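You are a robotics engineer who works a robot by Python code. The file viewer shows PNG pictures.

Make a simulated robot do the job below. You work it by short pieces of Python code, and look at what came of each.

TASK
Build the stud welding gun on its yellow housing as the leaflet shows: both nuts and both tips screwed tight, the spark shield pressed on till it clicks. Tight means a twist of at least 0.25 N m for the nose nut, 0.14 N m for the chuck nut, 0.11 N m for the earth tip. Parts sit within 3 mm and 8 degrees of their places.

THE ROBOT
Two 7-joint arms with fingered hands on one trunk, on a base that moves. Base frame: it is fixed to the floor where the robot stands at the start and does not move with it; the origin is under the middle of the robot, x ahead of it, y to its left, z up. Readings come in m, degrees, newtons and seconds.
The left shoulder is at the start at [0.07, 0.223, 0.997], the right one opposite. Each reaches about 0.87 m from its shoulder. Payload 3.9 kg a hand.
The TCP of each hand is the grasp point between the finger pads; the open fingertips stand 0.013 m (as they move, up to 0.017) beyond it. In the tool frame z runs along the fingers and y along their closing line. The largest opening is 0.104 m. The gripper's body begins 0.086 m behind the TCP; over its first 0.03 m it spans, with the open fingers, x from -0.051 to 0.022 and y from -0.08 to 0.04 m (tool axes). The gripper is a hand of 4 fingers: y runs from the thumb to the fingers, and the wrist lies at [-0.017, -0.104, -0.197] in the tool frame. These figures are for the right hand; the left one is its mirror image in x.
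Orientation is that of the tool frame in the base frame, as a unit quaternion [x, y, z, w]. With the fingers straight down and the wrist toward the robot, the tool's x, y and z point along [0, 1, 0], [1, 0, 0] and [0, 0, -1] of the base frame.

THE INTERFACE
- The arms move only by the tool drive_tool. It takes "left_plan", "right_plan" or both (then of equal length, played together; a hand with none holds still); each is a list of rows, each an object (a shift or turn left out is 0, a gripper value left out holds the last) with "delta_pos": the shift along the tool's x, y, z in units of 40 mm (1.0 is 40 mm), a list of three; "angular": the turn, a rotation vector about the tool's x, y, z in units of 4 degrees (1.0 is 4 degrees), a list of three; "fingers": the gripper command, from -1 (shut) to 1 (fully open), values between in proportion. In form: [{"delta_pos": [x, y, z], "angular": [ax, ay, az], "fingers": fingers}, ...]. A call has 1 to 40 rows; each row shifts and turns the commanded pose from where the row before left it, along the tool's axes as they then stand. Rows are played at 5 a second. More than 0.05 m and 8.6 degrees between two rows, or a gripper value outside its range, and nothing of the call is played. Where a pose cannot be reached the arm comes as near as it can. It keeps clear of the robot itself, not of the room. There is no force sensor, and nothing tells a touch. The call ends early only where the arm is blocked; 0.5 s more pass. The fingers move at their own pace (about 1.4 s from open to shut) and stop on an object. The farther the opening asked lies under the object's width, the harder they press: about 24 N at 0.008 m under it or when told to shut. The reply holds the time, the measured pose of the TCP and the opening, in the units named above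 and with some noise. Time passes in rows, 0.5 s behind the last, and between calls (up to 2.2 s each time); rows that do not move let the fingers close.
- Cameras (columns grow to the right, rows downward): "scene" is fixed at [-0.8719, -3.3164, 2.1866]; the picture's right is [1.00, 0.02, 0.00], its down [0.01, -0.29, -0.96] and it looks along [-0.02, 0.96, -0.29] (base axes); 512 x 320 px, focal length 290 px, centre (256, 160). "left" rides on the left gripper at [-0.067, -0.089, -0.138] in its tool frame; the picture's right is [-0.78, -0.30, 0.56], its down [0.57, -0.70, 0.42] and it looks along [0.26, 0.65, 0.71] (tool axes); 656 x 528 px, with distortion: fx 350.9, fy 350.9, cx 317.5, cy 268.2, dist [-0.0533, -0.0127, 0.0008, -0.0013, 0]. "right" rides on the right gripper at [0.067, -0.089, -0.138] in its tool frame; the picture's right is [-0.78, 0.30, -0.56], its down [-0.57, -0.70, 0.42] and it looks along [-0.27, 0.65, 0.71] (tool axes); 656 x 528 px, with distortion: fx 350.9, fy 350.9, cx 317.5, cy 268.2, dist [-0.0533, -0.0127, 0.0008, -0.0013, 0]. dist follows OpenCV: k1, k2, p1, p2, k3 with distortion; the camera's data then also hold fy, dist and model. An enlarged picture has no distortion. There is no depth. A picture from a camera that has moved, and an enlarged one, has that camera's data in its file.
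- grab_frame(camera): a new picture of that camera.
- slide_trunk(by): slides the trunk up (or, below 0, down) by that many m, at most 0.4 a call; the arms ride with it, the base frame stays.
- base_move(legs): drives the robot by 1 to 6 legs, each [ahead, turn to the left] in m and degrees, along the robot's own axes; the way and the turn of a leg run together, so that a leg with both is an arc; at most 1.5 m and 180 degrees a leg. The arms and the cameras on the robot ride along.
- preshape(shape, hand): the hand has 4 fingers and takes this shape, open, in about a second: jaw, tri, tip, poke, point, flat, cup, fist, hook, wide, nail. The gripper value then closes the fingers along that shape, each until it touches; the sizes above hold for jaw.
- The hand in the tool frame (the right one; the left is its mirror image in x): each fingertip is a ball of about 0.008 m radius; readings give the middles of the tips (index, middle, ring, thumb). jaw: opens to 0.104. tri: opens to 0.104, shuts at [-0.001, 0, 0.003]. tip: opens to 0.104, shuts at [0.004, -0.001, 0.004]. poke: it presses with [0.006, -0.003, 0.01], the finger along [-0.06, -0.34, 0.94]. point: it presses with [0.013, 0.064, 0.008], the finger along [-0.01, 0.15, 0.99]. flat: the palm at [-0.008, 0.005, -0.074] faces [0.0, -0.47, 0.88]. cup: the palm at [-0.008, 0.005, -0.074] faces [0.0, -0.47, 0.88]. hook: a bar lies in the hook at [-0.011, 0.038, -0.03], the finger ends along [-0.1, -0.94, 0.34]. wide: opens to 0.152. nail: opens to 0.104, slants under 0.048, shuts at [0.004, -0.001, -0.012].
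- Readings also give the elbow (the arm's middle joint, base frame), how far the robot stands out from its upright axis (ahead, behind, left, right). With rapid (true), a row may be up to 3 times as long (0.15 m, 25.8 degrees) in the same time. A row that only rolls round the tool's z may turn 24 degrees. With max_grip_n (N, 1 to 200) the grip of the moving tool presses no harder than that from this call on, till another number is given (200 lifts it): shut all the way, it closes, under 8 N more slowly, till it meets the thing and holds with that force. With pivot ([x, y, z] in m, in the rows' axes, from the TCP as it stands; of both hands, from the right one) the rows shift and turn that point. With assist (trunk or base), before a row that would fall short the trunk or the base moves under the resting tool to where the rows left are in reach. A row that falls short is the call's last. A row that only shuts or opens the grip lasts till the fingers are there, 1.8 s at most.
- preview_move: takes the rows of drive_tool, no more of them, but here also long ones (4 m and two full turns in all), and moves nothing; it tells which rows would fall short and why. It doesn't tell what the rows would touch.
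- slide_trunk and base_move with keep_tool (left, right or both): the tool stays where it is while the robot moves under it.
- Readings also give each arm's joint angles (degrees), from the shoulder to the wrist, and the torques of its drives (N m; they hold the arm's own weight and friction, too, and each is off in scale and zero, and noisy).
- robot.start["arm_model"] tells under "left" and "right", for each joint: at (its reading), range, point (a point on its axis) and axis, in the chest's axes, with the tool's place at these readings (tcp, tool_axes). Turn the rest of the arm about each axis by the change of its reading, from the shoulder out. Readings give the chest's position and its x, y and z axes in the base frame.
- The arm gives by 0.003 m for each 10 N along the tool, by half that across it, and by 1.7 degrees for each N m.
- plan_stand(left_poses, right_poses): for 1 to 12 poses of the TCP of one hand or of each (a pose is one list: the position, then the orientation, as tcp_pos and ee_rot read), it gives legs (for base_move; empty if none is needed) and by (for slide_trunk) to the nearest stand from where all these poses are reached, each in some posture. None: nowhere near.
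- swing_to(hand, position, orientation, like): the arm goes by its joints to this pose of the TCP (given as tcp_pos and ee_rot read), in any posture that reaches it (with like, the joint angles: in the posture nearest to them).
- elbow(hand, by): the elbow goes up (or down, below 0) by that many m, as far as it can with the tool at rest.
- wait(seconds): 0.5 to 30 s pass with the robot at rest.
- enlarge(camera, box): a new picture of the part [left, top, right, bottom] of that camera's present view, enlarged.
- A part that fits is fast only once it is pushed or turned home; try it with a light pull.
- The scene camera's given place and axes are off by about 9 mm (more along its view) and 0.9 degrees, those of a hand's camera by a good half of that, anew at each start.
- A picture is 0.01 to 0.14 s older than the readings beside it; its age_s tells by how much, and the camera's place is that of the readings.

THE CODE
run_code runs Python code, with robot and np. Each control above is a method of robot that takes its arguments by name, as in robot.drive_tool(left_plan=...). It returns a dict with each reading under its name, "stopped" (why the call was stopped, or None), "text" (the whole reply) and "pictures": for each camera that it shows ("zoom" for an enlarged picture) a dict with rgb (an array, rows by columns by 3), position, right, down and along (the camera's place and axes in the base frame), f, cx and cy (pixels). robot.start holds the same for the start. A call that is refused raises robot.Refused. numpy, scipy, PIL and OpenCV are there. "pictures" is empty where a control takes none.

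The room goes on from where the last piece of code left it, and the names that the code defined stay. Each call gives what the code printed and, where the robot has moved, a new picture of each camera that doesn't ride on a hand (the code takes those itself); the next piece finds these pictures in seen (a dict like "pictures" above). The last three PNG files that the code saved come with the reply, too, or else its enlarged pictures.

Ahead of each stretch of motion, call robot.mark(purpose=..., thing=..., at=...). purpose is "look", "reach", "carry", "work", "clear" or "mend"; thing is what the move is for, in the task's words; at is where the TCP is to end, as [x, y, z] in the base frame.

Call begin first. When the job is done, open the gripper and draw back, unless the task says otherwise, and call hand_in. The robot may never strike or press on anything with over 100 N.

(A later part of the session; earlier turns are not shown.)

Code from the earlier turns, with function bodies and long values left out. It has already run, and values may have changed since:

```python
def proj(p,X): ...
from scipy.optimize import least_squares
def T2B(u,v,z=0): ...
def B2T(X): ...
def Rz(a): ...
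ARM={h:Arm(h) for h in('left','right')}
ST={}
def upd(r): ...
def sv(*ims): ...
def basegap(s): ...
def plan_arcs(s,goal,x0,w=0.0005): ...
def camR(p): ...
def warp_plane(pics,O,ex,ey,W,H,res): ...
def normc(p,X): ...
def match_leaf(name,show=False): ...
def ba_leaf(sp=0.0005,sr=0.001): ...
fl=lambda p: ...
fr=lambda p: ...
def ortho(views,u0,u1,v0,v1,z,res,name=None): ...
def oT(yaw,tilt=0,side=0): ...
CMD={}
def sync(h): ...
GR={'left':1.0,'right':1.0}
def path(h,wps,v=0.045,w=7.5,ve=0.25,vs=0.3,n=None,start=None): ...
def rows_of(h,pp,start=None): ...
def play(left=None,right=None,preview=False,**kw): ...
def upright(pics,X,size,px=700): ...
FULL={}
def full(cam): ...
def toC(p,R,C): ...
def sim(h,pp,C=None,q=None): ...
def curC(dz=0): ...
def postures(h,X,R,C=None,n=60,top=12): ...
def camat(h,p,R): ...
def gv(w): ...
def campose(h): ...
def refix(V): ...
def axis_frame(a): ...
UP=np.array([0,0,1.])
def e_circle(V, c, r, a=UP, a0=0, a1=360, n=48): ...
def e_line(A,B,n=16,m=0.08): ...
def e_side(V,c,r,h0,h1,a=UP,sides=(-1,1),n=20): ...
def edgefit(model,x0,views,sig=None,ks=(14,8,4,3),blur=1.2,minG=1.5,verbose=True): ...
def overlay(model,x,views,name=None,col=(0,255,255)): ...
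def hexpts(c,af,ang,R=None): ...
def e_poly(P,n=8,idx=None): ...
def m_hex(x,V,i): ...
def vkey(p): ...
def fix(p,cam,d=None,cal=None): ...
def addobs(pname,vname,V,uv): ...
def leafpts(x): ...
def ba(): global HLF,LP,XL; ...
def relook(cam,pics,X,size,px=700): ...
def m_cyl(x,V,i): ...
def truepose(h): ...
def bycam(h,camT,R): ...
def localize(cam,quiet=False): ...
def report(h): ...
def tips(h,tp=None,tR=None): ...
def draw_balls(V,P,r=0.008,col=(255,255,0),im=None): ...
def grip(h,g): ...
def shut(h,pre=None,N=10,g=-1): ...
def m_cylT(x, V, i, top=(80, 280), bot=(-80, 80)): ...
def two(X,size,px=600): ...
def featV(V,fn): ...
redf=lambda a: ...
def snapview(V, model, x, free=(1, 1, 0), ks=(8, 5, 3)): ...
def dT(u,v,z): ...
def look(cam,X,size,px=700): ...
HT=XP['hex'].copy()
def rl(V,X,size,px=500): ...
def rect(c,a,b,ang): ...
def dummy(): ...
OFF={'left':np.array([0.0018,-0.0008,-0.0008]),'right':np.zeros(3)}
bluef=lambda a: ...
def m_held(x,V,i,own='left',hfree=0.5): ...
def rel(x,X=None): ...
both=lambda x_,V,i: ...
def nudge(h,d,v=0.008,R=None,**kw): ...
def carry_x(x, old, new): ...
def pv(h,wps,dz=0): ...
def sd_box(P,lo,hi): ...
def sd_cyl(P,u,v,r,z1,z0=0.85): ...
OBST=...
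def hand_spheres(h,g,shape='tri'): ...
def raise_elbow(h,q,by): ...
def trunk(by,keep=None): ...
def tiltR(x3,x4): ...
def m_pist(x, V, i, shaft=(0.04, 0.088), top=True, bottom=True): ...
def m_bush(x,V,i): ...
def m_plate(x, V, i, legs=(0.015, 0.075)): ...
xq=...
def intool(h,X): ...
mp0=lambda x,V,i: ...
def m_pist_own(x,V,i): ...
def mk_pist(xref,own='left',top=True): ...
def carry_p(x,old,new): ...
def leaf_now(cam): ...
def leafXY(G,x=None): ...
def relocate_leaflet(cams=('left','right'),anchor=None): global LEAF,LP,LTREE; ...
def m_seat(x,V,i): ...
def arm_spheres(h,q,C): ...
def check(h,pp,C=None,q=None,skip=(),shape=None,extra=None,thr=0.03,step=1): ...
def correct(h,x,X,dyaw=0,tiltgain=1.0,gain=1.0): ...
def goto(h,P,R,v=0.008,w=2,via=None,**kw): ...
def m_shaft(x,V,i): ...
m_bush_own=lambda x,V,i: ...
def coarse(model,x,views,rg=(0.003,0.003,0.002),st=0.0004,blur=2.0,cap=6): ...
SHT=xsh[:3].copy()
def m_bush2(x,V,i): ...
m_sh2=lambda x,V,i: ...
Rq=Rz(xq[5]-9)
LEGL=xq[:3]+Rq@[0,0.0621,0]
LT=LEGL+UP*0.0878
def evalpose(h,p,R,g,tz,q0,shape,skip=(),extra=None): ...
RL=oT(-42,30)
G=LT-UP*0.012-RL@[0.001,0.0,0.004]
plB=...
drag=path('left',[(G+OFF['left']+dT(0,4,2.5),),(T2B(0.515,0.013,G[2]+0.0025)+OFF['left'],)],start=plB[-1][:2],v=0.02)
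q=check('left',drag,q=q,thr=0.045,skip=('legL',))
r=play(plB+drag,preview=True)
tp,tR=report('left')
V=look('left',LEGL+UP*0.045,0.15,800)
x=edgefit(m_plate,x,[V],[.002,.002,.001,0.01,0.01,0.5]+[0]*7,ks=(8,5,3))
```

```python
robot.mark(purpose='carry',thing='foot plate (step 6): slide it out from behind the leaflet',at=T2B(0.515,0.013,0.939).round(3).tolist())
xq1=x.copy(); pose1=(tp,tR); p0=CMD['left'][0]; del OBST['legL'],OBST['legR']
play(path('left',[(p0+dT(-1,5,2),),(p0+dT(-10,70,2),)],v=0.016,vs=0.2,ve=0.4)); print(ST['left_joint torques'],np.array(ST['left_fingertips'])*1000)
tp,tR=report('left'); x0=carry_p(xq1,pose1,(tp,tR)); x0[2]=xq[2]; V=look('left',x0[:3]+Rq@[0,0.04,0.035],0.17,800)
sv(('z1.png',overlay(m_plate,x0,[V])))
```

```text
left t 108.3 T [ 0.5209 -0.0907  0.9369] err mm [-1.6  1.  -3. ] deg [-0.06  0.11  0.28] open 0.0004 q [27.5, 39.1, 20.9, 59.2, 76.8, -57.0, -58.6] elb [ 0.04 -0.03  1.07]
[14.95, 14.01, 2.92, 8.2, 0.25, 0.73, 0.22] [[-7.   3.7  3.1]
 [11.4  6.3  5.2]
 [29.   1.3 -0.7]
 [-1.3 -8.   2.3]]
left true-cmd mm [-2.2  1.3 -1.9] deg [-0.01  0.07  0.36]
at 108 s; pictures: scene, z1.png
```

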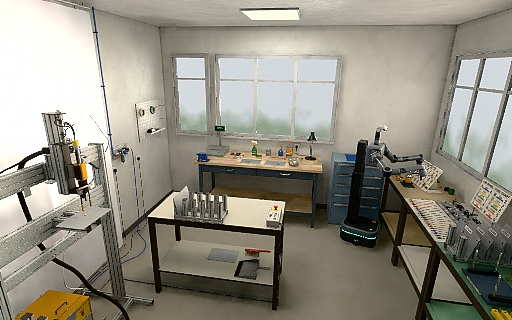

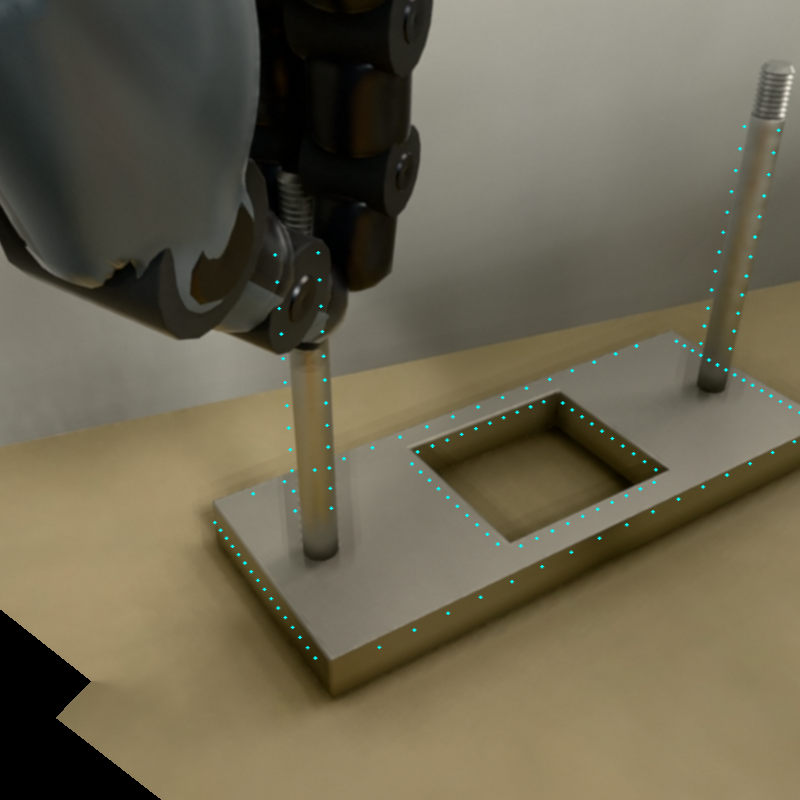

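```python
p0=CMD['left'][0]
pl=path('left',[(p0+dT(-4,95,0),),(p0+dT(-4,103,-1.5),)],v=0.02,vs=0.25,ve=0.15)
q=check('left',pl,thr=0.04); play(pl); print(ST['left_joint torques'])
robot.mark(purpose='clear',thing='foot plate (step 6)',at=(CMD['left'][0]+UP*0.04).round(3).tolist())
play(grip('left',gv(0.032))); dummy()
```

```text
left 9 rows; ik False jmargin 18 q [ 44.  53.  21.  20.  88. -65. -83.] elb [ 0.09 -0.01  1.16] {}
left t 110.4 T [0.5146 0.0127 0.9371] err mm [-3.8  1.7 -1.3] deg [-0.14  0.01  0.06] open 0.001 q [44.3, 53.0, 22.4, 19.6, 86.5, -65.7, -83.9] elb [ 0.09 -0.01  1.16]
[13.69, 15.08, 0.31, 6.69, 0.11, -0.12, 0.21]
left t 111.5 T [0.5147 0.0133 0.9357] err mm [-3.6  2.3 -2.7] deg [-0.04  0.05  0.07] open 0.0319 q [44.2, 53.0, 22.3, 19.7, 86.4, -65.7, -83.8] elb [ 0.09 -0.01  1.16]
at 111 s; pictures: scene, n.png
```

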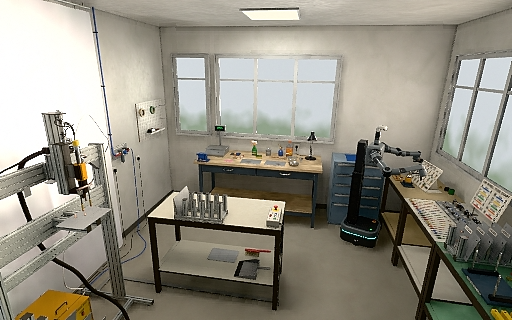

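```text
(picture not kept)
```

```python
tp,tR=report('left'); x0=carry_p(xq1,pose1,(tp,tR)); x0[2]=xq[2]; x0[3:5]=0; V=look('left',x0[:3]+Rq@[0,0.02,0.035],0.19,900)
best=None
for dy in(-9,-6,-3,0,3):
    y=x0.copy(); y[5]+=dy; y[:3]=x0[:3]+Rq@[0,0.062,0]-Rz(dy)@Rq@[0,0.062,0]; y=coarse(m_plate,y,[V],(0.004,0.004,0),st=0.0006)
    print(dy,end=' '); y=edgefit(m_plate,y,[V],[.002,.002,.0005,0,0,2]+[0]*7,ks=(12,8,5,3)); print(B2T(y[:3]).round(4),y[5])
    if dy==-3: x=y
sv(('z1.png',overlay(m_plate,x,[V])))
```

```text
left true-cmd mm [-3.9  1.3 -1.5] deg [-0.03  0.06  0.17]
-9 fit inliers 0.23 med px 0.25
[ 0.5215 -0.0524  0.864 ] 4.446698648038933
-6 fit inliers 0.26 med px 0.32
[ 0.5251 -0.0532  0.8631] 5.131095307708897
-3 fit inliers 0.76 med px 0.24
[ 0.5305 -0.0529  0.8628] 9.487935089933362
0 fit inliers 0.74 med px 0.22
[ 0.5305 -0.0529  0.8628] 9.474728565032404
3 fit inliers 0.26 med px 0.23
[ 0.5344 -0.0515  0.8623] 14.138096264597374
at 111 s; pictures: z1.png
```

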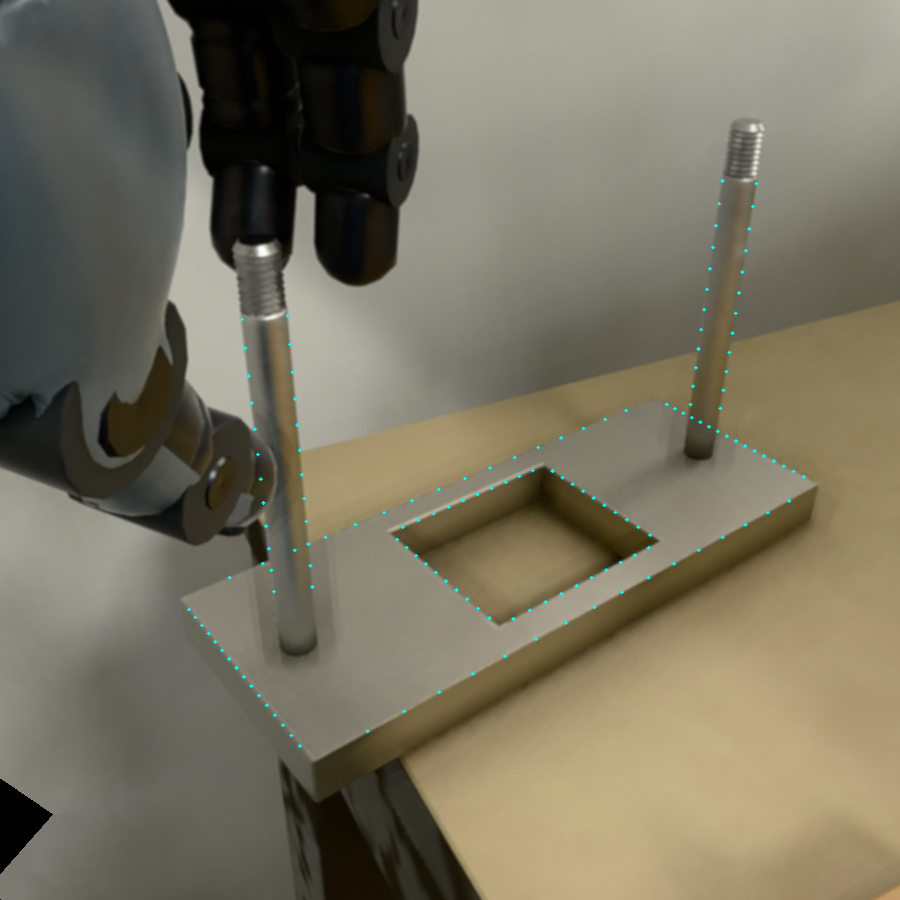

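```python
xq2=x.copy(); xq2[2]=0.8615; Rq=Rz(xq2[5]-9); a_=B2T(xq2[:3]+Rq@[0,0.0621,0]); b_=B2T(xq2[:3]-Rq@[0,0.0621,0])
OBST['legL']=('c',a_[0],a_[1],0.004,0.95); OBST['legR']=('c',b_[0],b_[1],0.004,0.95)
def plate_spheres(R,c,yawR):
    S=[]
    for v in(-0.0621,0.0621):
        for z in(0.02,0.045,0.07,0.085): S.append(np.r_[R.T@(c+yawR@[0,v,z]),0.005])
    for v in(-0.068,-0.035,0,0.035,0.068):
        for u in(-0.022,0.022): S.append(np.r_[R.T@(c+yawR@[u,v,-0.005]),0.008])
    return np.array(S)
p0=CMD['left'][0]; OFF['left']=np.array([0.003,-0.001,0.001])
for yaw in(9,3):
    Rg=oT(yaw); G=xq2[:3]+UP*0.0022-Rg@[0.005,0.0,0]
    pl=path('left',[(p0+dT(-2,-5,25),oT(-32,22),gv(0.07)),(G+OFF['left']+dT(0,15,75),oT(yaw-8,4),gv(0.078)),(G+OFF['left']+UP*0.035,Rg),(G+OFF['left'],)],v=0.03,ve=0.08)
    q=check('left',pl,thr=0.04)
    EXP=plate_spheres(Rg,xq2[:3]-G,Rq)
    out=path('left',[(G+dT(0,2,25),),(G+dT(-40,40,70),oT(yaw-6)),(T2B(0.42,0.02,0.965),oT(-8)),(T2B(0.37,0.015,0.975),)],start=[G,Rg])
    q=check('left',out,q=q,thr=0.04,skip=('legL','legR'),extra=EXP)
dummy()
```

```text
left 13 rows; ik False jmargin 1 q [ 74.  22. 124.  29. -88. -34. -14.] elb [ 0.13 -0.18  1.18] {'leaflet': (-25, 10, 'fore'), 'table': (1, 12, 'hand0'), 'legL': (13, 0, 'hand12'), 'legR': (30, 12, 'hand17')}
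left 8 rows; ik True jmargin 14 q [106.  25. 133.  85. -70. -56. -87.] elb [ 0.13 -0.22  1.34] {'leaflet': (-24, 0, 'fore'), 'table': (11, 0, 'part'), 'chuck': (37, 4, 'part')}
left 12 rows; ik False jmargin 1 q [ 74.  24. 125.  27. -83. -36. -24.] elb [ 0.13 -0.17  1.18] {'leaflet': (-13, 9, 'fore'), 'table': (1, 11, 'hand0'), 'legL': (13, 0, 'hand12'), 'legR': (31, 11, 'hand17')}
left 8 rows; ik True jmargin 15 q [105.  24. 132.  85. -69. -57. -86.] elb [ 0.13 -0.22  1.33] {'leaflet': (-12, 0, 'fore'), 'table': (11, 0, 'part'), 'chuck': (39, 4, 'part')}
at 111 s; pictures: n.png
```

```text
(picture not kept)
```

```python
for yaw in(9,3):
  for by in(0,0.05):
    Rg=oT(yaw); G=xq2[:3]+UP*0.0022-Rg@[0.005,0.0,0]
    pl=path('left',[(p0+dT(-5,-4,14),oT(-28,30),gv(0.06)),(p0+dT(0,-25,10),oT(-12,18),gv(0.078)),(G+OFF['left']+UP*0.04,Rg),(G+OFF['left'],)],v=0.03,ve=0.08)
    q=check('left',pl,thr=0.04)
    if by: q=raise_elbow('left',q,by); q=check('left',pl[-1:],q=q,thr=0.05)
    EXP=plate_spheres(Rg,xq2[:3]-G,Rq)
    out=path('left',[(G+dT(0,2,25),),(G+dT(-40,45,70),oT(yaw-6)),(T2B(0.42,0.02,0.965),oT(-8)),(T2B(0.37,0.015,0.975),)],start=[G,Rg])
    q=check('left',out,q=q,thr=0.04,skip=('legL','legR'),extra=EXP)
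dummy()
```

```text
left 13 rows; ik False jmargin 1 q [ 75.  23. 129.  29. -93. -33. -14.] elb [ 0.13 -0.18  1.18] {'leaflet': (-25, 10, 'fore'), 'table': (1, 12, 'hand0'), 'legL': (12, 0, 'hand12'), 'legR': (30, 12, 'hand17')}
left 8 rows; ik True jmargin 9 q [110.  30. 138.  85. -76. -52. -88.] elb [ 0.12 -0.2   1.36] {'leaflet': (-24, 0, 'fore'), 'table': (11, 0, 'part'), 'chuck': (37, 4, 'part')}
left 13 rows; ik False jmargin 1 q [ 75.  23. 129.  29. -93. -33. -14.] elb [ 0.13 -0.18  1.18] {'leaflet': (-25, 10, 'fore'), 'table': (1, 12, 'hand0'), 'legL': (12, 0, 'hand12'), 'legR': (30, 12, 'hand17')}
left 1 rows; ik True jmargin 1 q [  78.   26.  146.   29. -112.  -29.  -12.] elb [ 0.14 -0.18  1.2 ] {'leaflet': (-21, 0, 'fore'), 'table': (1, 0, 'hand0'), 'wall': (43, 0, 'hand1'), 'block': (44, 0, 'hand13'), 'legL': (16, 0, 'hand23'), 'legR': (30, 0, 'hand17')}
left 8 rows; ik True jmargin 1 q [115.  37. 145.  84. -84. -44. -90.] elb [ 0.12 -0.17  1.39] {'leaflet': (-21, 0, 'fore'), 'table': (11, 0, 'part'), 'chuck': (37, 4, 'part')}
left 12 rows; ik False jmargin 1 q [ 75.  25. 131.  27. -89. -35. -24.] elb [ 0.13 -0.17  1.19] {'leaflet': (-12, 9, 'fore'), 'table': (1, 11, 'hand0'), 'legL': (12, 0, 'hand12'), 'legR': (31, 11, 'hand17')}
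left 8 rows; ik True jmargin 9 q [109.  29. 137.  85. -75. -52. -88.] elb [ 0.12 -0.2   1.36] {'leaflet': (-11, 0, 'fore'), 'table': (11, 0, 'part'), 'chuck': (39, 4, 'part')}
left 12 rows; ik False jmargin 1 q [ 75.  25. 131.  27. -89. -35. -24.] elb [ 0.13 -0.17  1.19] {'leaflet': (-12, 9, 'fore'), 'table': (1, 11, 'hand0'), 'legL': (12, 0, 'hand12'), 'legR': (31, 11, 'hand17')}
left 1 rows; ik True jmargin 1 q [  78.   28.  146.   27. -105.  -31.  -23.] elb [ 0.14 -0.17  1.2 ] {'leaflet': (-9, 0, 'fore'), 'table': (1, 0, 'hand0'), 'wall': (44, 0, 'hand1'), 'block': (43, 0, 'hand13'), 'legL': (16, 0, 'hand23'), 'legR': (31, 0, 'hand17')}
left 8 rows; ik True jmargin 1 q [114.  36. 144.  84. -83. -45. -90.] elb [ 0.12 -0.17  1.39] {'leaflet': (-8, 0, 'fore'), 'table': (11, 0, 'part'), 'chuck': (39, 4, 'part')}
at 111 s; pictures: n.png
```

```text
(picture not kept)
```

```python
C=curC(); q=np.array(ST['left_joint angles']); a=ARM['left']
for j4 in(5,10,15,20,25,30,40):
    qq=q.copy(); qq[3]=j4; Ps=a.fk(qq)[2]; print(j4,np.linalg.norm(Ps[5]-Ps[1]).round(4),end='; ')
print(); print('fk-cmd',(C[0]+C[1]@a.fk(q)[0]-p0)*1000)
for p,R,g in pl:
    q,ok=a.ik(*toC(p,R,C),q,marg=1); w=toC(p+R@[.017,-.104,-.197],R,C)[0]; print(ok,q.round(),np.linalg.norm(w-a.fk(q)[2][1]).round(3))
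r=play(pl,preview=True); dummy()
```

```text
5 0.6375; 10 0.6407; 15 0.6427; 20 0.6436; 25 0.6432; 30 0.6416; 40 0.6347; 
fk-cmd [-2.67074589  2.01988638 -3.27870731]
True [ 55.  56.  21.   3.  84. -64. -91.] 0.636
False [ 57.  55.  86.   3.  18. -63. -90.] 0.617
False [ 60.  55. 146.   3. -43. -58. -87.] 0.593
True [  88.   42.  146.   50.  -50.  -58. -103.] 0.582
True [ 91.  38. 144.  54. -53. -51. -97.] 0.573
True [ 93.  34. 142.  54. -59. -44. -87.] 0.57
True [ 91.  29. 140.  50. -69. -38. -68.] 0.578
True [ 87.  25. 136.  42. -81. -36. -45.] 0.592
True [ 81.  24. 131.  34. -89. -37. -28.] 0.607
True [ 78.  24. 131.  30. -89. -36. -26.] 0.613
True [ 76.  25. 131.  28. -89. -35. -24.] 0.616
True [ 75.  25. 131.  27. -89. -35. -24.] 0.617
12 every row is in reach
left fingertips at the last pose, as now bent (base frame): [[1.416, 0.249, 0.86], [1.418, 0.269, 0.86], [1.421, 0.29, 0.864], [1.369, 0.263, 0.861]]
at 111 s; pictures: scene, n.png
```

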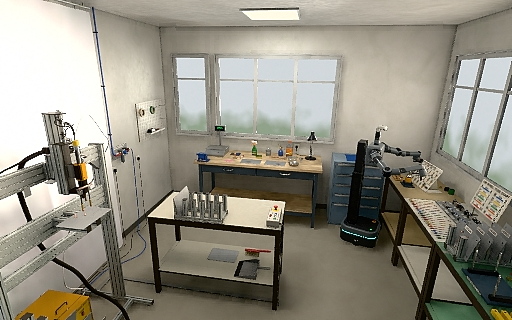

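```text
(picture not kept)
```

```python
robot.mark(purpose='reach',thing='foot plate (step 6), across its middle',at=G.round(3).tolist())
play(path('left',[(p0+dT(-4,-3,14),oT(-33,30),gv(0.05))],v=0.03)); dummy()
```

```text
left t 112.7 T [0.5122 0.0094 0.9517] err mm [-2.2  1.3 -0.7] deg [0.05 0.25 0.22] open 0.0487 q [22.2, 47.2, 22.8, 57.7, 82.0, -53.9, -56.4] elb [0.03 0.01 1.08]
at 113 s; pictures: scene, n.png
```

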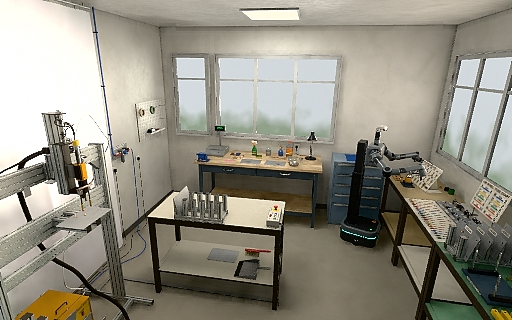

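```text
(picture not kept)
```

```python
p0=CMD['left'][0]
for yaw in(9,4):
  for by in(0.001,0.08,0.14):
    Rg=oT(yaw); G=xq2[:3]+UP*0.0022-Rg@[0.005,0.0,0]
    pl=path('left',[(p0+dT(6,-18,-2),oT(-16,16),gv(0.078)),(G+OFF['left']+UP*0.04,Rg),(G+OFF['left'],)],v=0.03,ve=0.08)
    print(yaw,by); q=check('left',pl,q=raise_elbow('left',np.array(ST['left_joint angles']),by),thr=0.045,skip=('table',))
    EXP=plate_spheres(Rg,xq2[:3]-G,Rq)
    out=path('left',[(G+dT(0,2,25),),(G+dT(-40,45,70),oT(yaw-6)),(T2B(0.42,0.02,0.965),oT(-8))],start=[G,Rg])
    q=check('left',out,q=q,thr=0.045,skip=('legL','legR','table'),extra=EXP)
dummy()
```

```text
9 0.001
left 12 rows; ik True jmargin 43 q [ 38.  38.  -6.  45.  23. -53.  24.] elb [ 0.08 -0.07  1.09] {'leaflet': (14, 8, 'fore'), 'cabinet': (40, 2, 'upper'), 'wall': (43, 8, 'hand1'), 'block': (44, 11, 'hand13'), 'legL': (16, 11, 'hand23'), 'legR': (30, 11, 'hand17')}
left 7 rows; ik True jmargin 43 q [  9.  50.  15.  89.  44. -72.   5.] elb [-0.02  0.04  1.07] {'leaflet': (17, 0, 'fore'), 'cabinet': (32, 6, 'upper'), 'chuck': (39, 4, 'part')}
9 0.08
left 12 rows; ik True jmargin 34 q [ 54.  63. -77.  54.  64. -35.  53.] elb [ 0.1  -0.02  1.18] {'leaflet': (26, 8, 'wrist'), 'wall': (43, 8, 'hand1'), 'block': (44, 11, 'hand13'), 'legL': (16, 11, 'hand23'), 'legR': (30, 11, 'hand17')}
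left 7 rows; ik True jmargin 46 q [ 46. 101. -73.  94.  82. -27.  31.] elb [-0.   0.1  1.3] {'leaflet': (30, 1, 'wrist'), 'chuck': (39, 4, 'part')}
9 0.14
left 12 rows; ik False jmargin 1 q [  81.   57. -137.   55.   97.  -14.   62.] elb [ 0.13 -0.07  1.25] {'leaflet': (31, 8, 'fore'), 'wall': (43, 8, 'hand1'), 'block': (44, 11, 'hand13'), 'legL': (16, 11, 'hand23'), 'legR': (30, 11, 'hand17')}
left 7 rows; ik True jmargin 1 q [ 108.   96. -146.   93.   88.  -15.   34.] elb [0.02 0.07 1.35] {'leaflet': (36, 0, 'fore'), 'chuck': (39, 4, 'part')}
4 0.001
left 11 rows; ik True jmargin 43 q [ 38.  39.  -7.  45.  28. -52.  18.] elb [ 0.08 -0.07  1.09] {'leaflet': (22, 7, 'fore'), 'cabinet': (41, 1, 'upper'), 'wall': (43, 7, 'hand1'), 'block': (43, 10, 'hand13'), 'legL': (16, 10, 'hand23'), 'legR': (31, 10, 'hand17')}
left 7 rows; ik True jmargin 43 q [  8.  50.  15.  89.  45. -72.   5.] elb [-0.02  0.05  1.07] {'leaflet': (24, 0, 'fore'), 'cabinet': (34, 6, 'elbow'), 'chuck': (40, 5, 'part')}
4 0.08
left 11 rows; ik True jmargin 34 q [ 54.  63. -78.  54.  69. -32.  45.] elb [ 0.1  -0.01  1.19] {'leaflet': (30, 7, 'wrist'), 'wall': (43, 7, 'hand1'), 'block': (43, 10, 'hand13'), 'legL': (16, 10, 'hand23'), 'legR': (31, 10, 'hand17')}
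left 7 rows; ik True jmargin 46 q [ 48. 101. -75.  94.  82. -27.  32.] elb [-0.   0.1  1.3] {'leaflet': (35, 1, 'wrist'), 'chuck': (40, 5, 'part')}
4 0.14
left 11 rows; ik False jmargin 1 q [  81.   57. -136.   53.  108.  -13.   46.] elb [ 0.13 -0.07  1.25] {'leaflet': (30, 7, 'fore'), 'wall': (43, 7, 'hand1'), 'block': (43, 10, 'hand13'), 'legL': (16, 10, 'hand23'), 'legR': (31, 10, 'hand17')}
left 7 rows; ik True jmargin 1 q [ 108.   96. -146.   93.   88.  -15.   34.] elb [0.02 0.07 1.35] {'leaflet': (34, 0, 'fore'), 'chuck': (40, 5, 'part')}
at 113 s; pictures: n.png
```

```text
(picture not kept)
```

```python
r=upd(robot.elbow(hand='left',by=0.05)); print(ST['left_joint angles'],B2T(ST['left_elbow']),(np.array(ST['left_tcp_pos'])-CMD['left'][0])*1000)
Rg=oT(5); G=xq2[:3]+UP*0.0032-Rg@[0.005,0.0,0]
pl=path('left',[(p0+dT(6,-18,-2),oT(-16,16),gv(0.078)),(G+OFF['left']+UP*0.04,Rg),(G+OFF['left'],)],v=0.03,ve=0.08)
q=check('left',pl,thr=0.045,skip=('table',))
if check.res['leaflet'][0]>0.022 and check.ok: play(pl)
dummy()
```

```text
[19.3, 62.1, -0.9, 56.6, 110.2, -41.2, -58.7] [0.02269386 0.05168645 1.1251    ] [-1.70822534  1.47814789 -3.23517976]
left 11 rows; ik True jmargin 49 q [ 41.  55. -43.  51.  51. -43.  35.] elb [ 0.09 -0.02  1.13] {'leaflet': (25, 7, 'wrist'), 'wall': (43, 7, 'hand1'), 'block': (43, 10, 'hand13'), 'legL': (17, 10, 'hand23'), 'legR': (31, 10, 'hand17')}
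left t 116.3 T [ 0.5312 -0.0591  0.8643] err mm [-2.9 -0.3 -1.4] deg [-0.32  0.17 -0.05] open 0.0779 q [39.5, 54.6, -40.2, 52.3, 49.3, -44.2, 35.2] elb [ 0.08 -0.02  1.13]
at 116 s; pictures: scene, n.png
```

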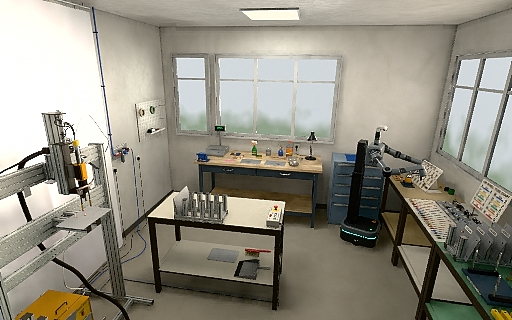

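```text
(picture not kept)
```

```python
tp,tR=report('left'); V=look('left',xq2[:3]+Rq@[0,-0.015,0.015],0.17,900)
def m_plate_own(x,V,i):
    R=tiltR(x[3],x[4])@Rz(x[5]-9); c=x[:3]; a=R[:,2]; P=lambda u,v,z=0:c+R@[u,v,z]; L,W,hv,hu_=x[6]/2,x[7]/2,x[8]/2,x[9]/2
    E=[e_line(P(-W,-0.02),P(-W,-L),14),e_line(P(-W,-L),P(W,-L),14),e_line(P(W,-L),P(W,-0.03),12),e_line(P(-hu_,-hv),P(hu_,-hv),12),e_line(P(hu_,-hv),P(hu_,0.01),10),e_line(P(-hu_,-hv),P(-hu_,-0.008),6)]
    return E+e_side(V,P(0,-x[10]),x[11],0.015,0.075,a,n=14)
x=coarse(m_plate_own,xq2,[V],(0.003,0.003,0.0015)); x=edgefit(m_plate_own,x,[V],[.002,.002,.002,0,0,0.5]+[0]*7,ks=(8,5,3)); print(((x-xq2)[:3]*1000).round(1),x[5],'centre in tool',intool('left',x[:3])*1000,np.array(ST['left_fingertips'])*1000,ST['left_joint torques'])
sv(('z1.png',draw_balls(V,tips('left'),im=overlay(m_plate_own,x,[V]))))
```

```text
left true-cmd mm [-5.   0.4  0.5] deg [-0.2   0.19 -0.06]
fit inliers 0.69 med px 0.30
[0.1 1.  1.7] 9.737881475119396 centre in tool [6.76382449 2.00145925 2.98490549] [[-10.8  46.5   3.9]
 [ 10.3  46.    4.2]
 [ 34.1  46.3  -0.2]
 [  1.1 -47.8   3.6]] [16.34, 12.96, 5.21, 1.71, -1.3, 0.73, 0.17]
at 116 s; pictures: z1.png
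```

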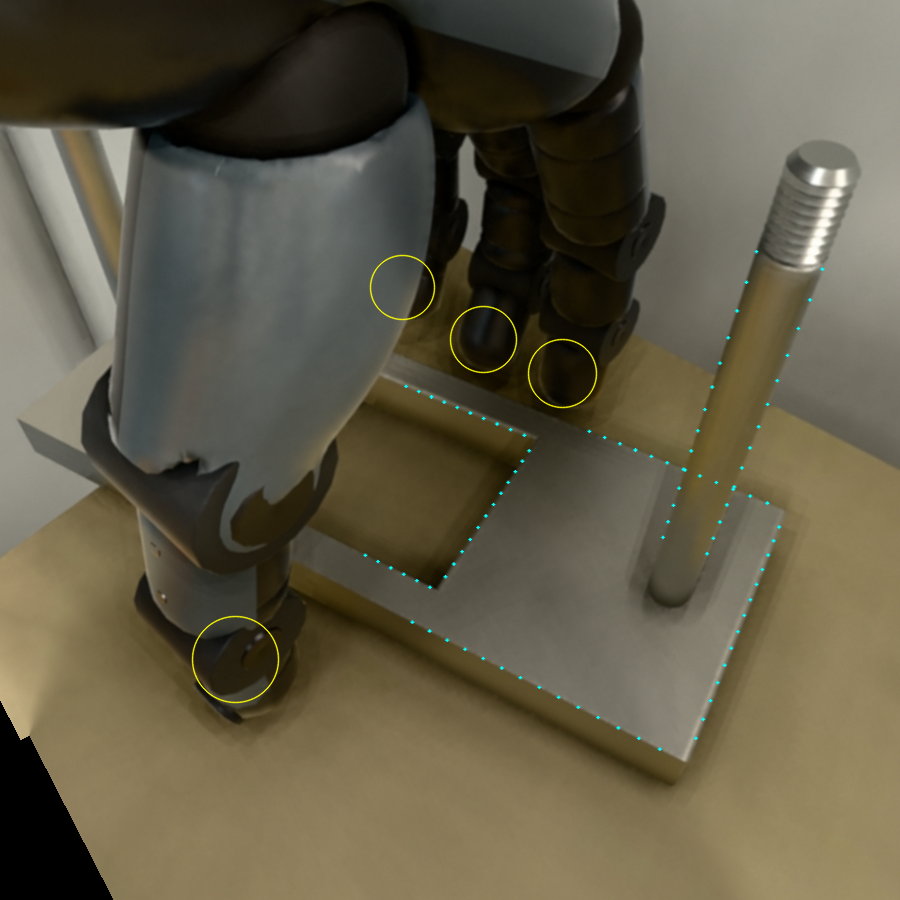

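```python
xq3=x.copy()
shut('left',[(CMD['left'][0]+tR@[0.001,0.002,0.0012],CMD['left'][1],GR['left'])],N=200); print(ST['left_joint torques'])
tp,tR=report('left'); V=look('left',xq2[:3]+Rq@[0,-0.015,0.015],0.17,900)
x=coarse(m_plate_own,xq3,[V],(0.004,0.004,0.0015)); x=edgefit(m_plate_own,x,[V],[.002,.002,.002,0.02,0.02,3]+[0]*7,ks=(16,8,5,3)); print(((x-xq3)[:3]*1000).round(1),np.degrees(x[3:5]),x[5],'centre in tool',intool('left',x[:3])*1000)
sv(('z1.png',overlay(m_plate_own,x,[V])))
```

```text
left t 117.9 T [ 0.5313 -0.0571  0.8635] err mm [-4.6  0.9 -1. ] deg [-0.32  0.17 -0.05] open 0.0515 q [40.2, 54.1, -40.4, 50.8, 49.7, -43.7, 34.2] elb [ 0.08 -0.02  1.13]
tips [[-9.7, 33.6, 4.4], [10.9, 32.3, 3.8], [32.0, 31.7, -0.4], [-0.2, -36.5, 2.3]]
[16.76, 13.07, 5.27, 1.8, -1.4, 0.87, 0.16]
left true-cmd mm [-3.   1.9 -0.5] deg [-0.14  0.15 -0.13]
fit inliers 0.72 med px 0.19
[ 1.1  1.1 -0.6] [-0.17232382  0.06263322] 9.660527609083536 centre in tool [ 5.34973389 -0.88603083  1.41914239]
at 118 s; pictures: scene, z1.png
```

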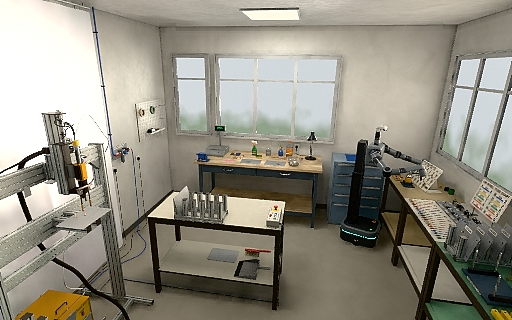

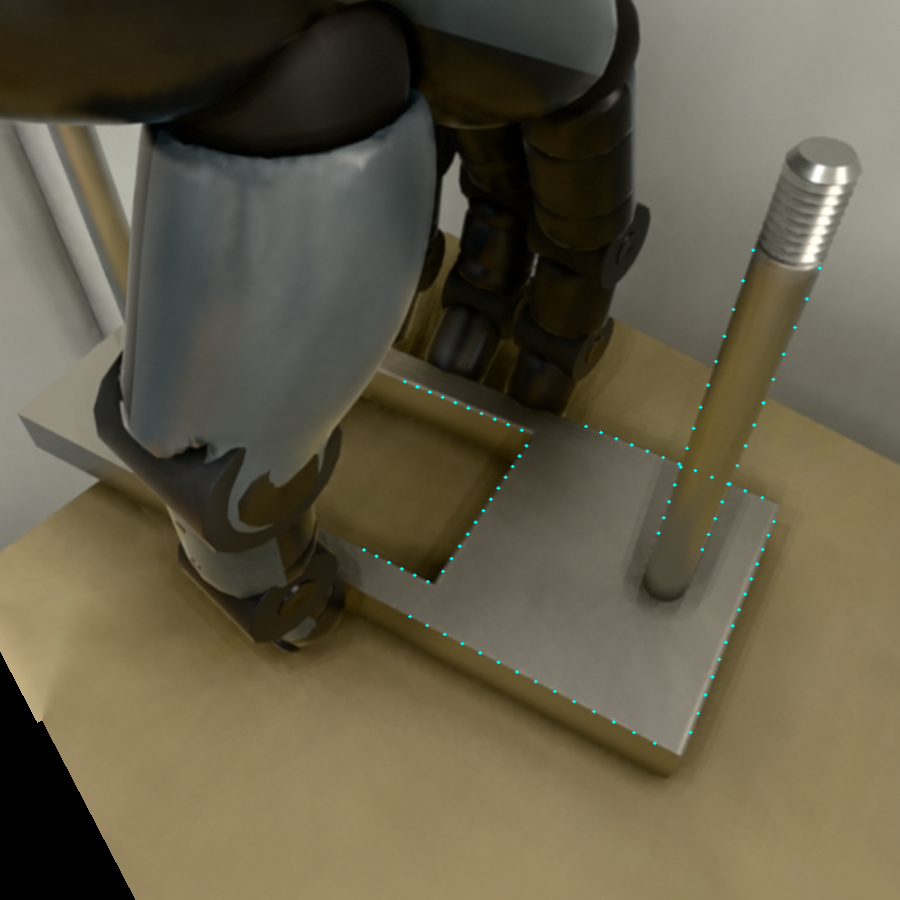

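```python
xq4=x.copy(); pose1=(tp,tR); inh=intool('left',x[:3])
robot.mark(purpose='carry',thing='foot plate (step 6)',at=(HT+[0,0,-0.024]).round(3).tolist())
p0,R_=CMD['left']; play([(p0+UP*z,R_,-1) for z in(0.004,0.011,0.018,0.022)]); print(ST['left_joint torques'],np.array(ST['left_fingertips'])*1000); dummy()
```

```text
left t 119.2 T [ 0.5325 -0.0561  0.8853] err mm [-3.2  1.7 -1.2] deg [-0.24  0.09 -0.13] open 0.0479 q [39.8, 56.4, -39.1, 54.6, 50.0, -46.5, 34.8] elb [ 0.08 -0.01  1.14]
[18.44, 13.98, 6.37, 2.15, -1.41, 1.06, 0.13] [[ -9.7  33.6   4.4]
 [ 10.8  32.5   3.7]
 [ 32.   31.7  -0.4]
 [ -0.2 -36.5   2.3]]
at 119 s; pictures: scene, n.png
```

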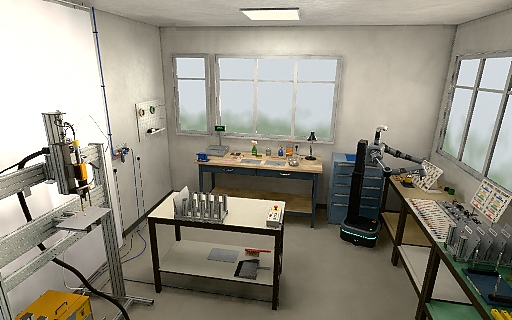

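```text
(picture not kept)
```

```python
tp,tR=report('left'); x0=carry_p(xq4,pose1,(tp,tR)); V=look('left',x0[:3]+Rq@[0,-0.015,0.015],0.17,900)
x=coarse(m_plate_own,x0,[V],(0.002,0.002,0.003)); x=edgefit(m_plate_own,x,[V],[.002,.002,.002,0.04,0.04,3]+[0]*7,ks=(20,12,8,5,3)); print(((x-x0)[:3]*1000).round(1),np.degrees(x[3:5]),x[5],'centre in tool',intool('left',x[:3])*1000)
sv(('z1.png',overlay(m_plate_own,x,[V])))
xq5=x.copy(); pose1=(tp,tR); inh=intool('left',x[:3]); OBST.pop('legL',None); OBST.pop('legR',None)
EXP=plate_spheres(tR,x[:3]-tp,Rz(x[5]-9)); yawp=5+(-0.8-x[5]); p0=CMD['left'][0]
W_B=(T2B(0.41,0.02,0.968),oT(-8))
pl1=path('left',[(p0+dT(-35,40,50),oT(-1)),W_B],v=0.03); qB=check('left',pl1,thr=0.045,extra=EXP)
tgt=np.r_[HT[:2],SHT[2]+0.022]-oT(yawp)@inh
for tz in(0.13,0.17):
  for by in(-0.08,-0.04,0.001):
    pl2=path('left',[(T2B(0.29,0.0,1.09),oT(-8)),(T2B(0.235,-0.12,1.08),oT(-6)),(T2B(0.205,-0.26,1.075),oT(yawp)),(T2B(0.16,-0.375,1.07),),(tgt+OFF['left'],),(tgt+OFF['left']-UP*0.09,)],start=[W_B[0]+[0,0,tz],W_B[1]],ve=0.08,v=0.035)
    print(tz,by,end=' '); q=check('left',pl2,curC(tz),raise_elbow('left',qB,by),extra=EXP,thr=0.045,skip=('shaft','thread','bush2','housing'))
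```

```text
left true-cmd mm [-3.2  1.8 -0.1] deg [-0.26  0.15  0.01]
fit inliers 0.72 med px 0.20
[ 0.6  0.3 -0.9] [-0.83856925  0.25316011] 9.419796321553262 centre in tool [ 5.68461515 -0.34951643  2.3304712 ]
left 9 rows; ik True jmargin 49 q [  2.  93. -18.  95.  74. -39.  28.] elb [-0.03  0.12  1.25] {'leaflet': (31, 0, 'wrist'), 'table': (26, 0, 'part'), 'chuck': (42, 6, 'part')}
0.13 -0.08 left 22 rows; ik True jmargin 4 q [ 19.  40. -63. 120.  -3. -89.  88.] elb [-0.01 -0.03  1.15] {}
0.13 -0.04 left 22 rows; ik True jmargin 3 q [ 24.  43. -68. 121.   0. -89.  94.] elb [ 0.02 -0.03  1.17] {}
0.13 0.001 left 22 rows; ik True jmargin 1 q [ 38.  50. -81. 123.   8. -87. 106.] elb [ 0.07 -0.03  1.22] {}
0.17 -0.08 left 22 rows; ik True jmargin 9 q [ 10.  33. -58. 113. -11. -83.  83.] elb [-0.05 -0.04  1.16] {}
0.17 -0.04 left 22 rows; ik True jmargin 8 q [ 15.  37. -63. 114.  -8. -83.  88.] elb [-0.02 -0.04  1.18] {}
0.17 0.001 left 22 rows; ik True jmargin 6 q [ 28.  44. -76. 116.   0. -83. 100.] elb [ 0.03 -0.03  1.22] {}
at 119 s; pictures: z1.png
```

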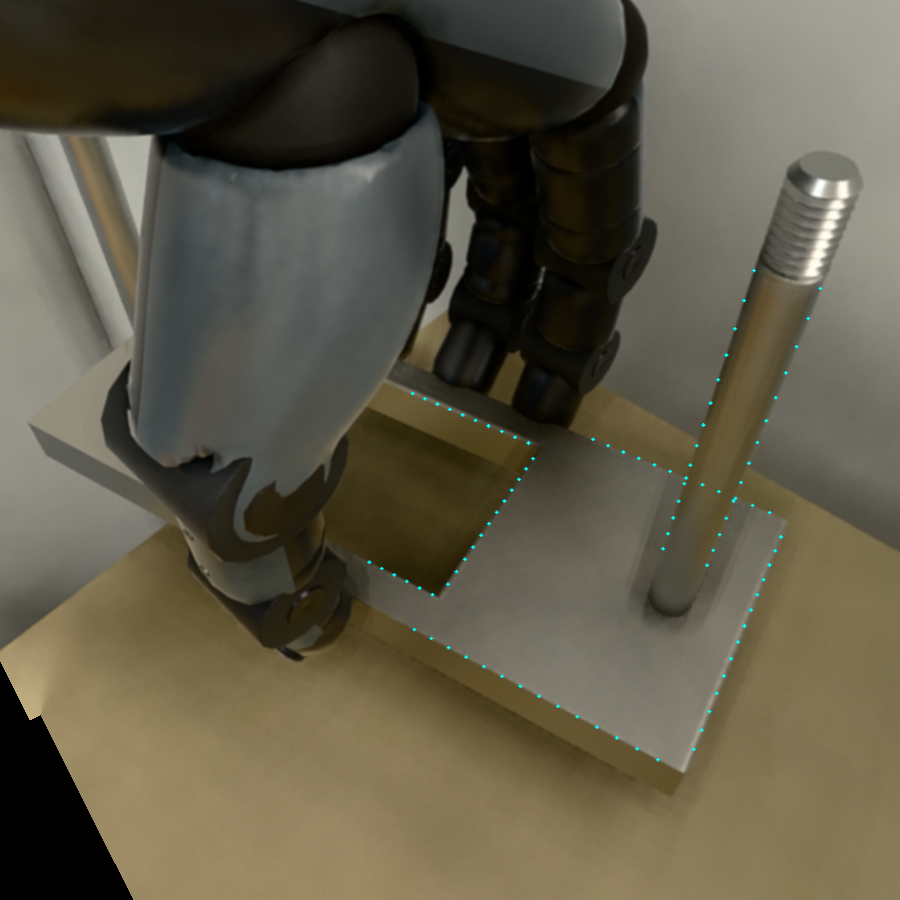

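```python
play(pl1); trunk(0.17,'both')
OFF['left']=np.array([0.003,-0.002,0.0005])
pl2=path('left',[(T2B(0.31,0.0,1.0),oT(-8)),(T2B(0.24,-0.11,1.03),oT(-6)),(T2B(0.21,-0.23,1.055),oT(yawp)),(T2B(0.175,-0.33,1.068),),(tgt+OFF['left']+UP*0.003,),(tgt+OFF['left'],)],ve=0.08,v=0.035)
q=check('left',pl2,extra=EXP,thr=0.045); r=play(pl2,preview=True)
if 'every row' in r['text'] and check.res['leaflet'][0]>0.025 and check.res['shaft'][0]>0.004: play(pl2)
dummy()
```

```text
left t 121.9 T [0.408  0.0227 0.9679] err mm [-1.6  3.  -0.1] deg [0.12 0.23 0.01] open 0.0479 q [2.8, 94.6, -20.7, 95.0, 75.5, -37.7, 28.8] elb [-0.03  0.11  1.25]
left t 124.9 [-2.1  2.4 -0.9] [9.0, 71.6, -33.6, 77.7, 57.6, -28.2, 27.6] [-0.02  0.09  1.31]
right t 124.9 [ 0.5 -0.5 -0.7] [34.1, 43.2, -32.7, 74.6, 128.3, -65.0, -85.6] [-0.22 -0.78  1.24]
chest [0.5204, 0.1324, 1.4074]
left 19 rows; ik True jmargin 9 q [ 19.  38. -57. 126.  -1. -96.  83.] elb [-0.   -0.04  1.18] {'leaflet': (36, 6, 'part'), 'shaft': (12, 18, 'part')}
19 every row is in reach
left fingertips at the last pose, as now bent (base frame): [[0.987, -0.036, 1.053], [0.99, -0.016, 1.053], [0.994, 0.005, 1.057], [0.921, -0.011, 1.054]]
left t 129.1 T [ 0.1414 -0.4007  1.0569] err mm [-3.2  2.7  0.1] deg [-0.23  0.11 -0.16] open 0.0465 q [16.1, 36.5, -56.0, 126.3, -3.3, -96.0, 80.6] elb [-0.02 -0.04  1.18]
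at 129 s; pictures: scene, n.png
```

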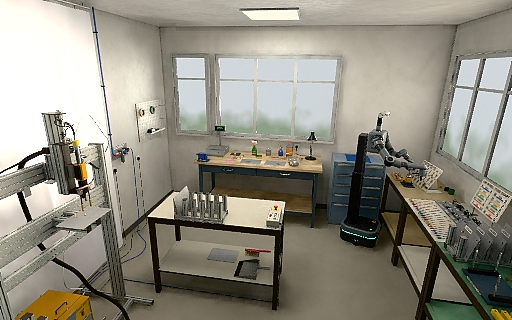

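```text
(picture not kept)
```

```python
VV=two(SHT+[0,0,.025],0.19,900); tp,tR=report('left'); x0=carry_p(xq5,pose1,(tp,tR)); rel(x0); print(x0[5])
def m_plate2(x,V,i):
    if V['cam']=='left': return m_plate_own(x,V,i)
    R=tiltR(x[3],x[4])@Rz(x[5]-9); c=x[:3]; a=R[:,2]; P=lambda u,v,z=0:c+R@[u,v,z]; L,W=x[6]/2,x[7]/2; t=x[12]
    E=[e_line(P(-W,-L),P(W,-L),14),e_line(P(-W,-L,-t),P(W,-L,-t),14),e_line(P(-W,-L,-t),P(-W,-0.015,-t),12),e_line(P(W,-L),P(W,-L,-t),5),e_line(P(-W,-L),P(-W,-L,-t),5)]
    return E+e_side(V,P(0,-x[10]),x[11],0.01,0.07,a,n=14)
x=coarse(m_plate2,x0,VV,(0.002,0.002,0.003)); x=edgefit(m_plate2,x,VV,[.002,.002,.002,0.04,0.04,3]+[0]*7,ks=(16,10,6,4,3)); d=rel(x); print(x[5])
overlay(m_plate2,x,VV,'z1.png')
```

```text
loc l129.1 75 rms 0.82 [-0.06  2.11 -0.23] [-0.039 -0.1    0.092]
loc r129.1 182 rms 0.44 [ 0.25  0.53 -0.42] [ 0.022  0.028 -0.036]
left true-cmd mm [-2.6  3.7  1. ] deg [-0.23  0.12 -0.1 ]
part-target T mm [ 0.1  1.8 67.5] tilt [-0.9  0.4]
-0.9122540934407368
fit inliers 0.30 med px 0.35
part-target T mm [ 0.7  2.1 69.6] tilt [-0.2  1.1]
-0.8665259835640057
at 129 s; pictures: z1.png
```

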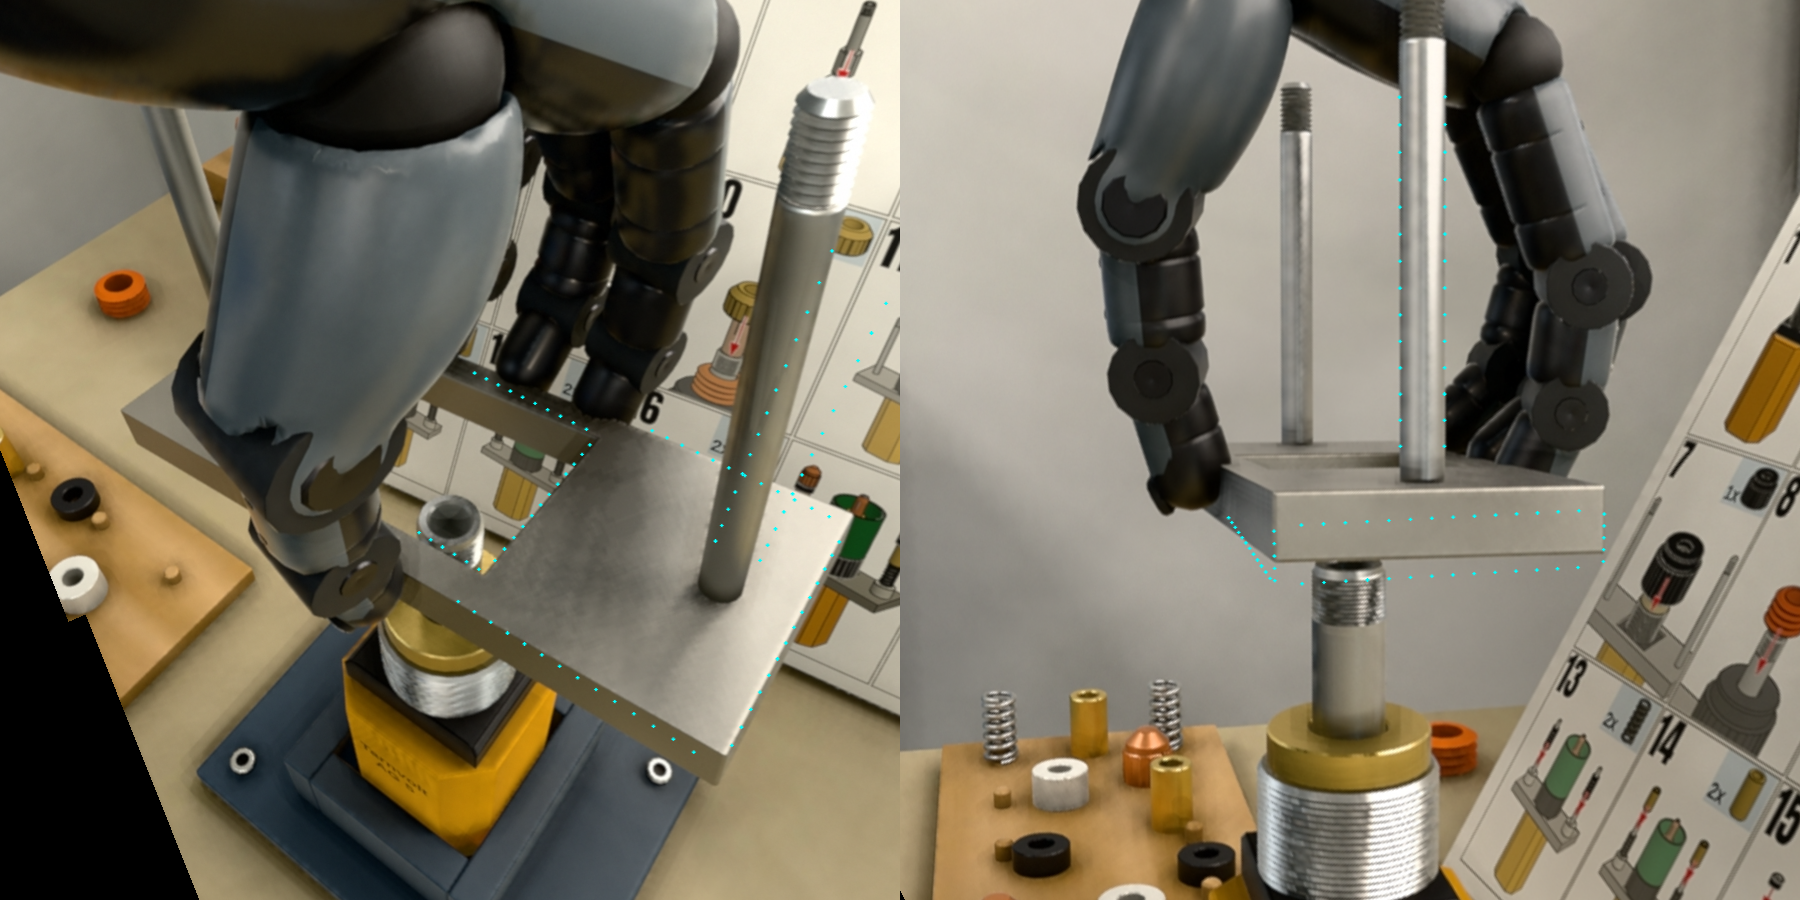

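```python
def platept(x,u,v,z=0): return x[:3]+tiltR(x[3],x[4])@Rz(x[5]-9)@np.array([u,v,z])
def pnp(x,obs,free,fn):
    def f(y):
        xx=x.copy(); xx[free]=y; return np.concatenate([proj(V,fn(xx,*p))[0]-uv for V,p,uv in obs])
    s=least_squares(f,x[free],x_scale=0.001); xx=x.copy(); xx[free]=s.x; print('pnp rms',np.sqrt((s.fun**2).mean()).round(2)); return xx
L_,W_=x[6]/2,x[7]/2; x[12]=0.012
obs=[(VV[1],(-W_,-L_),(376,490)),(VV[1],(W_,-L_),(703,486)),(VV[1],(-W_,-L_,-.012),(376,562)),(VV[0],(-W_,-L_),(727,757)),(VV[0],(W_,-L_),(853,516)),(VV[0],(-W_,L_),(122,409)),(VV[0],(-.021,-.025),(487,573)),(VV[0],(.021,-.025),(599,437))]
x=pnp(x,obs,[0,1,2,3,4,5],platept)
x=edgefit(m_plate2,x,VV,[.002,.002,.002,0.04,0.04,3,0.0003,0.0003,0.0003,0.0003,0.0002,0.0001,0.0005],ks=(6,4,3)); d=rel(x); print(x[5:].round(4),np.array(ST['left_fingertips'])*1000,intool('left',x[:3])*1000)
overlay(m_plate2,x,[rl(V,SHT+[0,0,.025],0.19,700) for V in VV],'z1.png')
```

```text
pnp rms 1.75
fit inliers 0.70 med px 0.14
part-target T mm [ 0.7  1.8 66.3] tilt [1.5 7.4]
[-0.8717  0.1517  0.0568  0.0498  0.043   0.062   0.0039  0.0118] [[ -9.7  33.6   4.4]
 [ 11.1  32.9   4.1]
 [ 31.8  27.2   0.2]
 [ -1.  -34.6   3.1]] [5.81031598 0.19828488 3.53027862]
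at 129 s; pictures: z1.png
```

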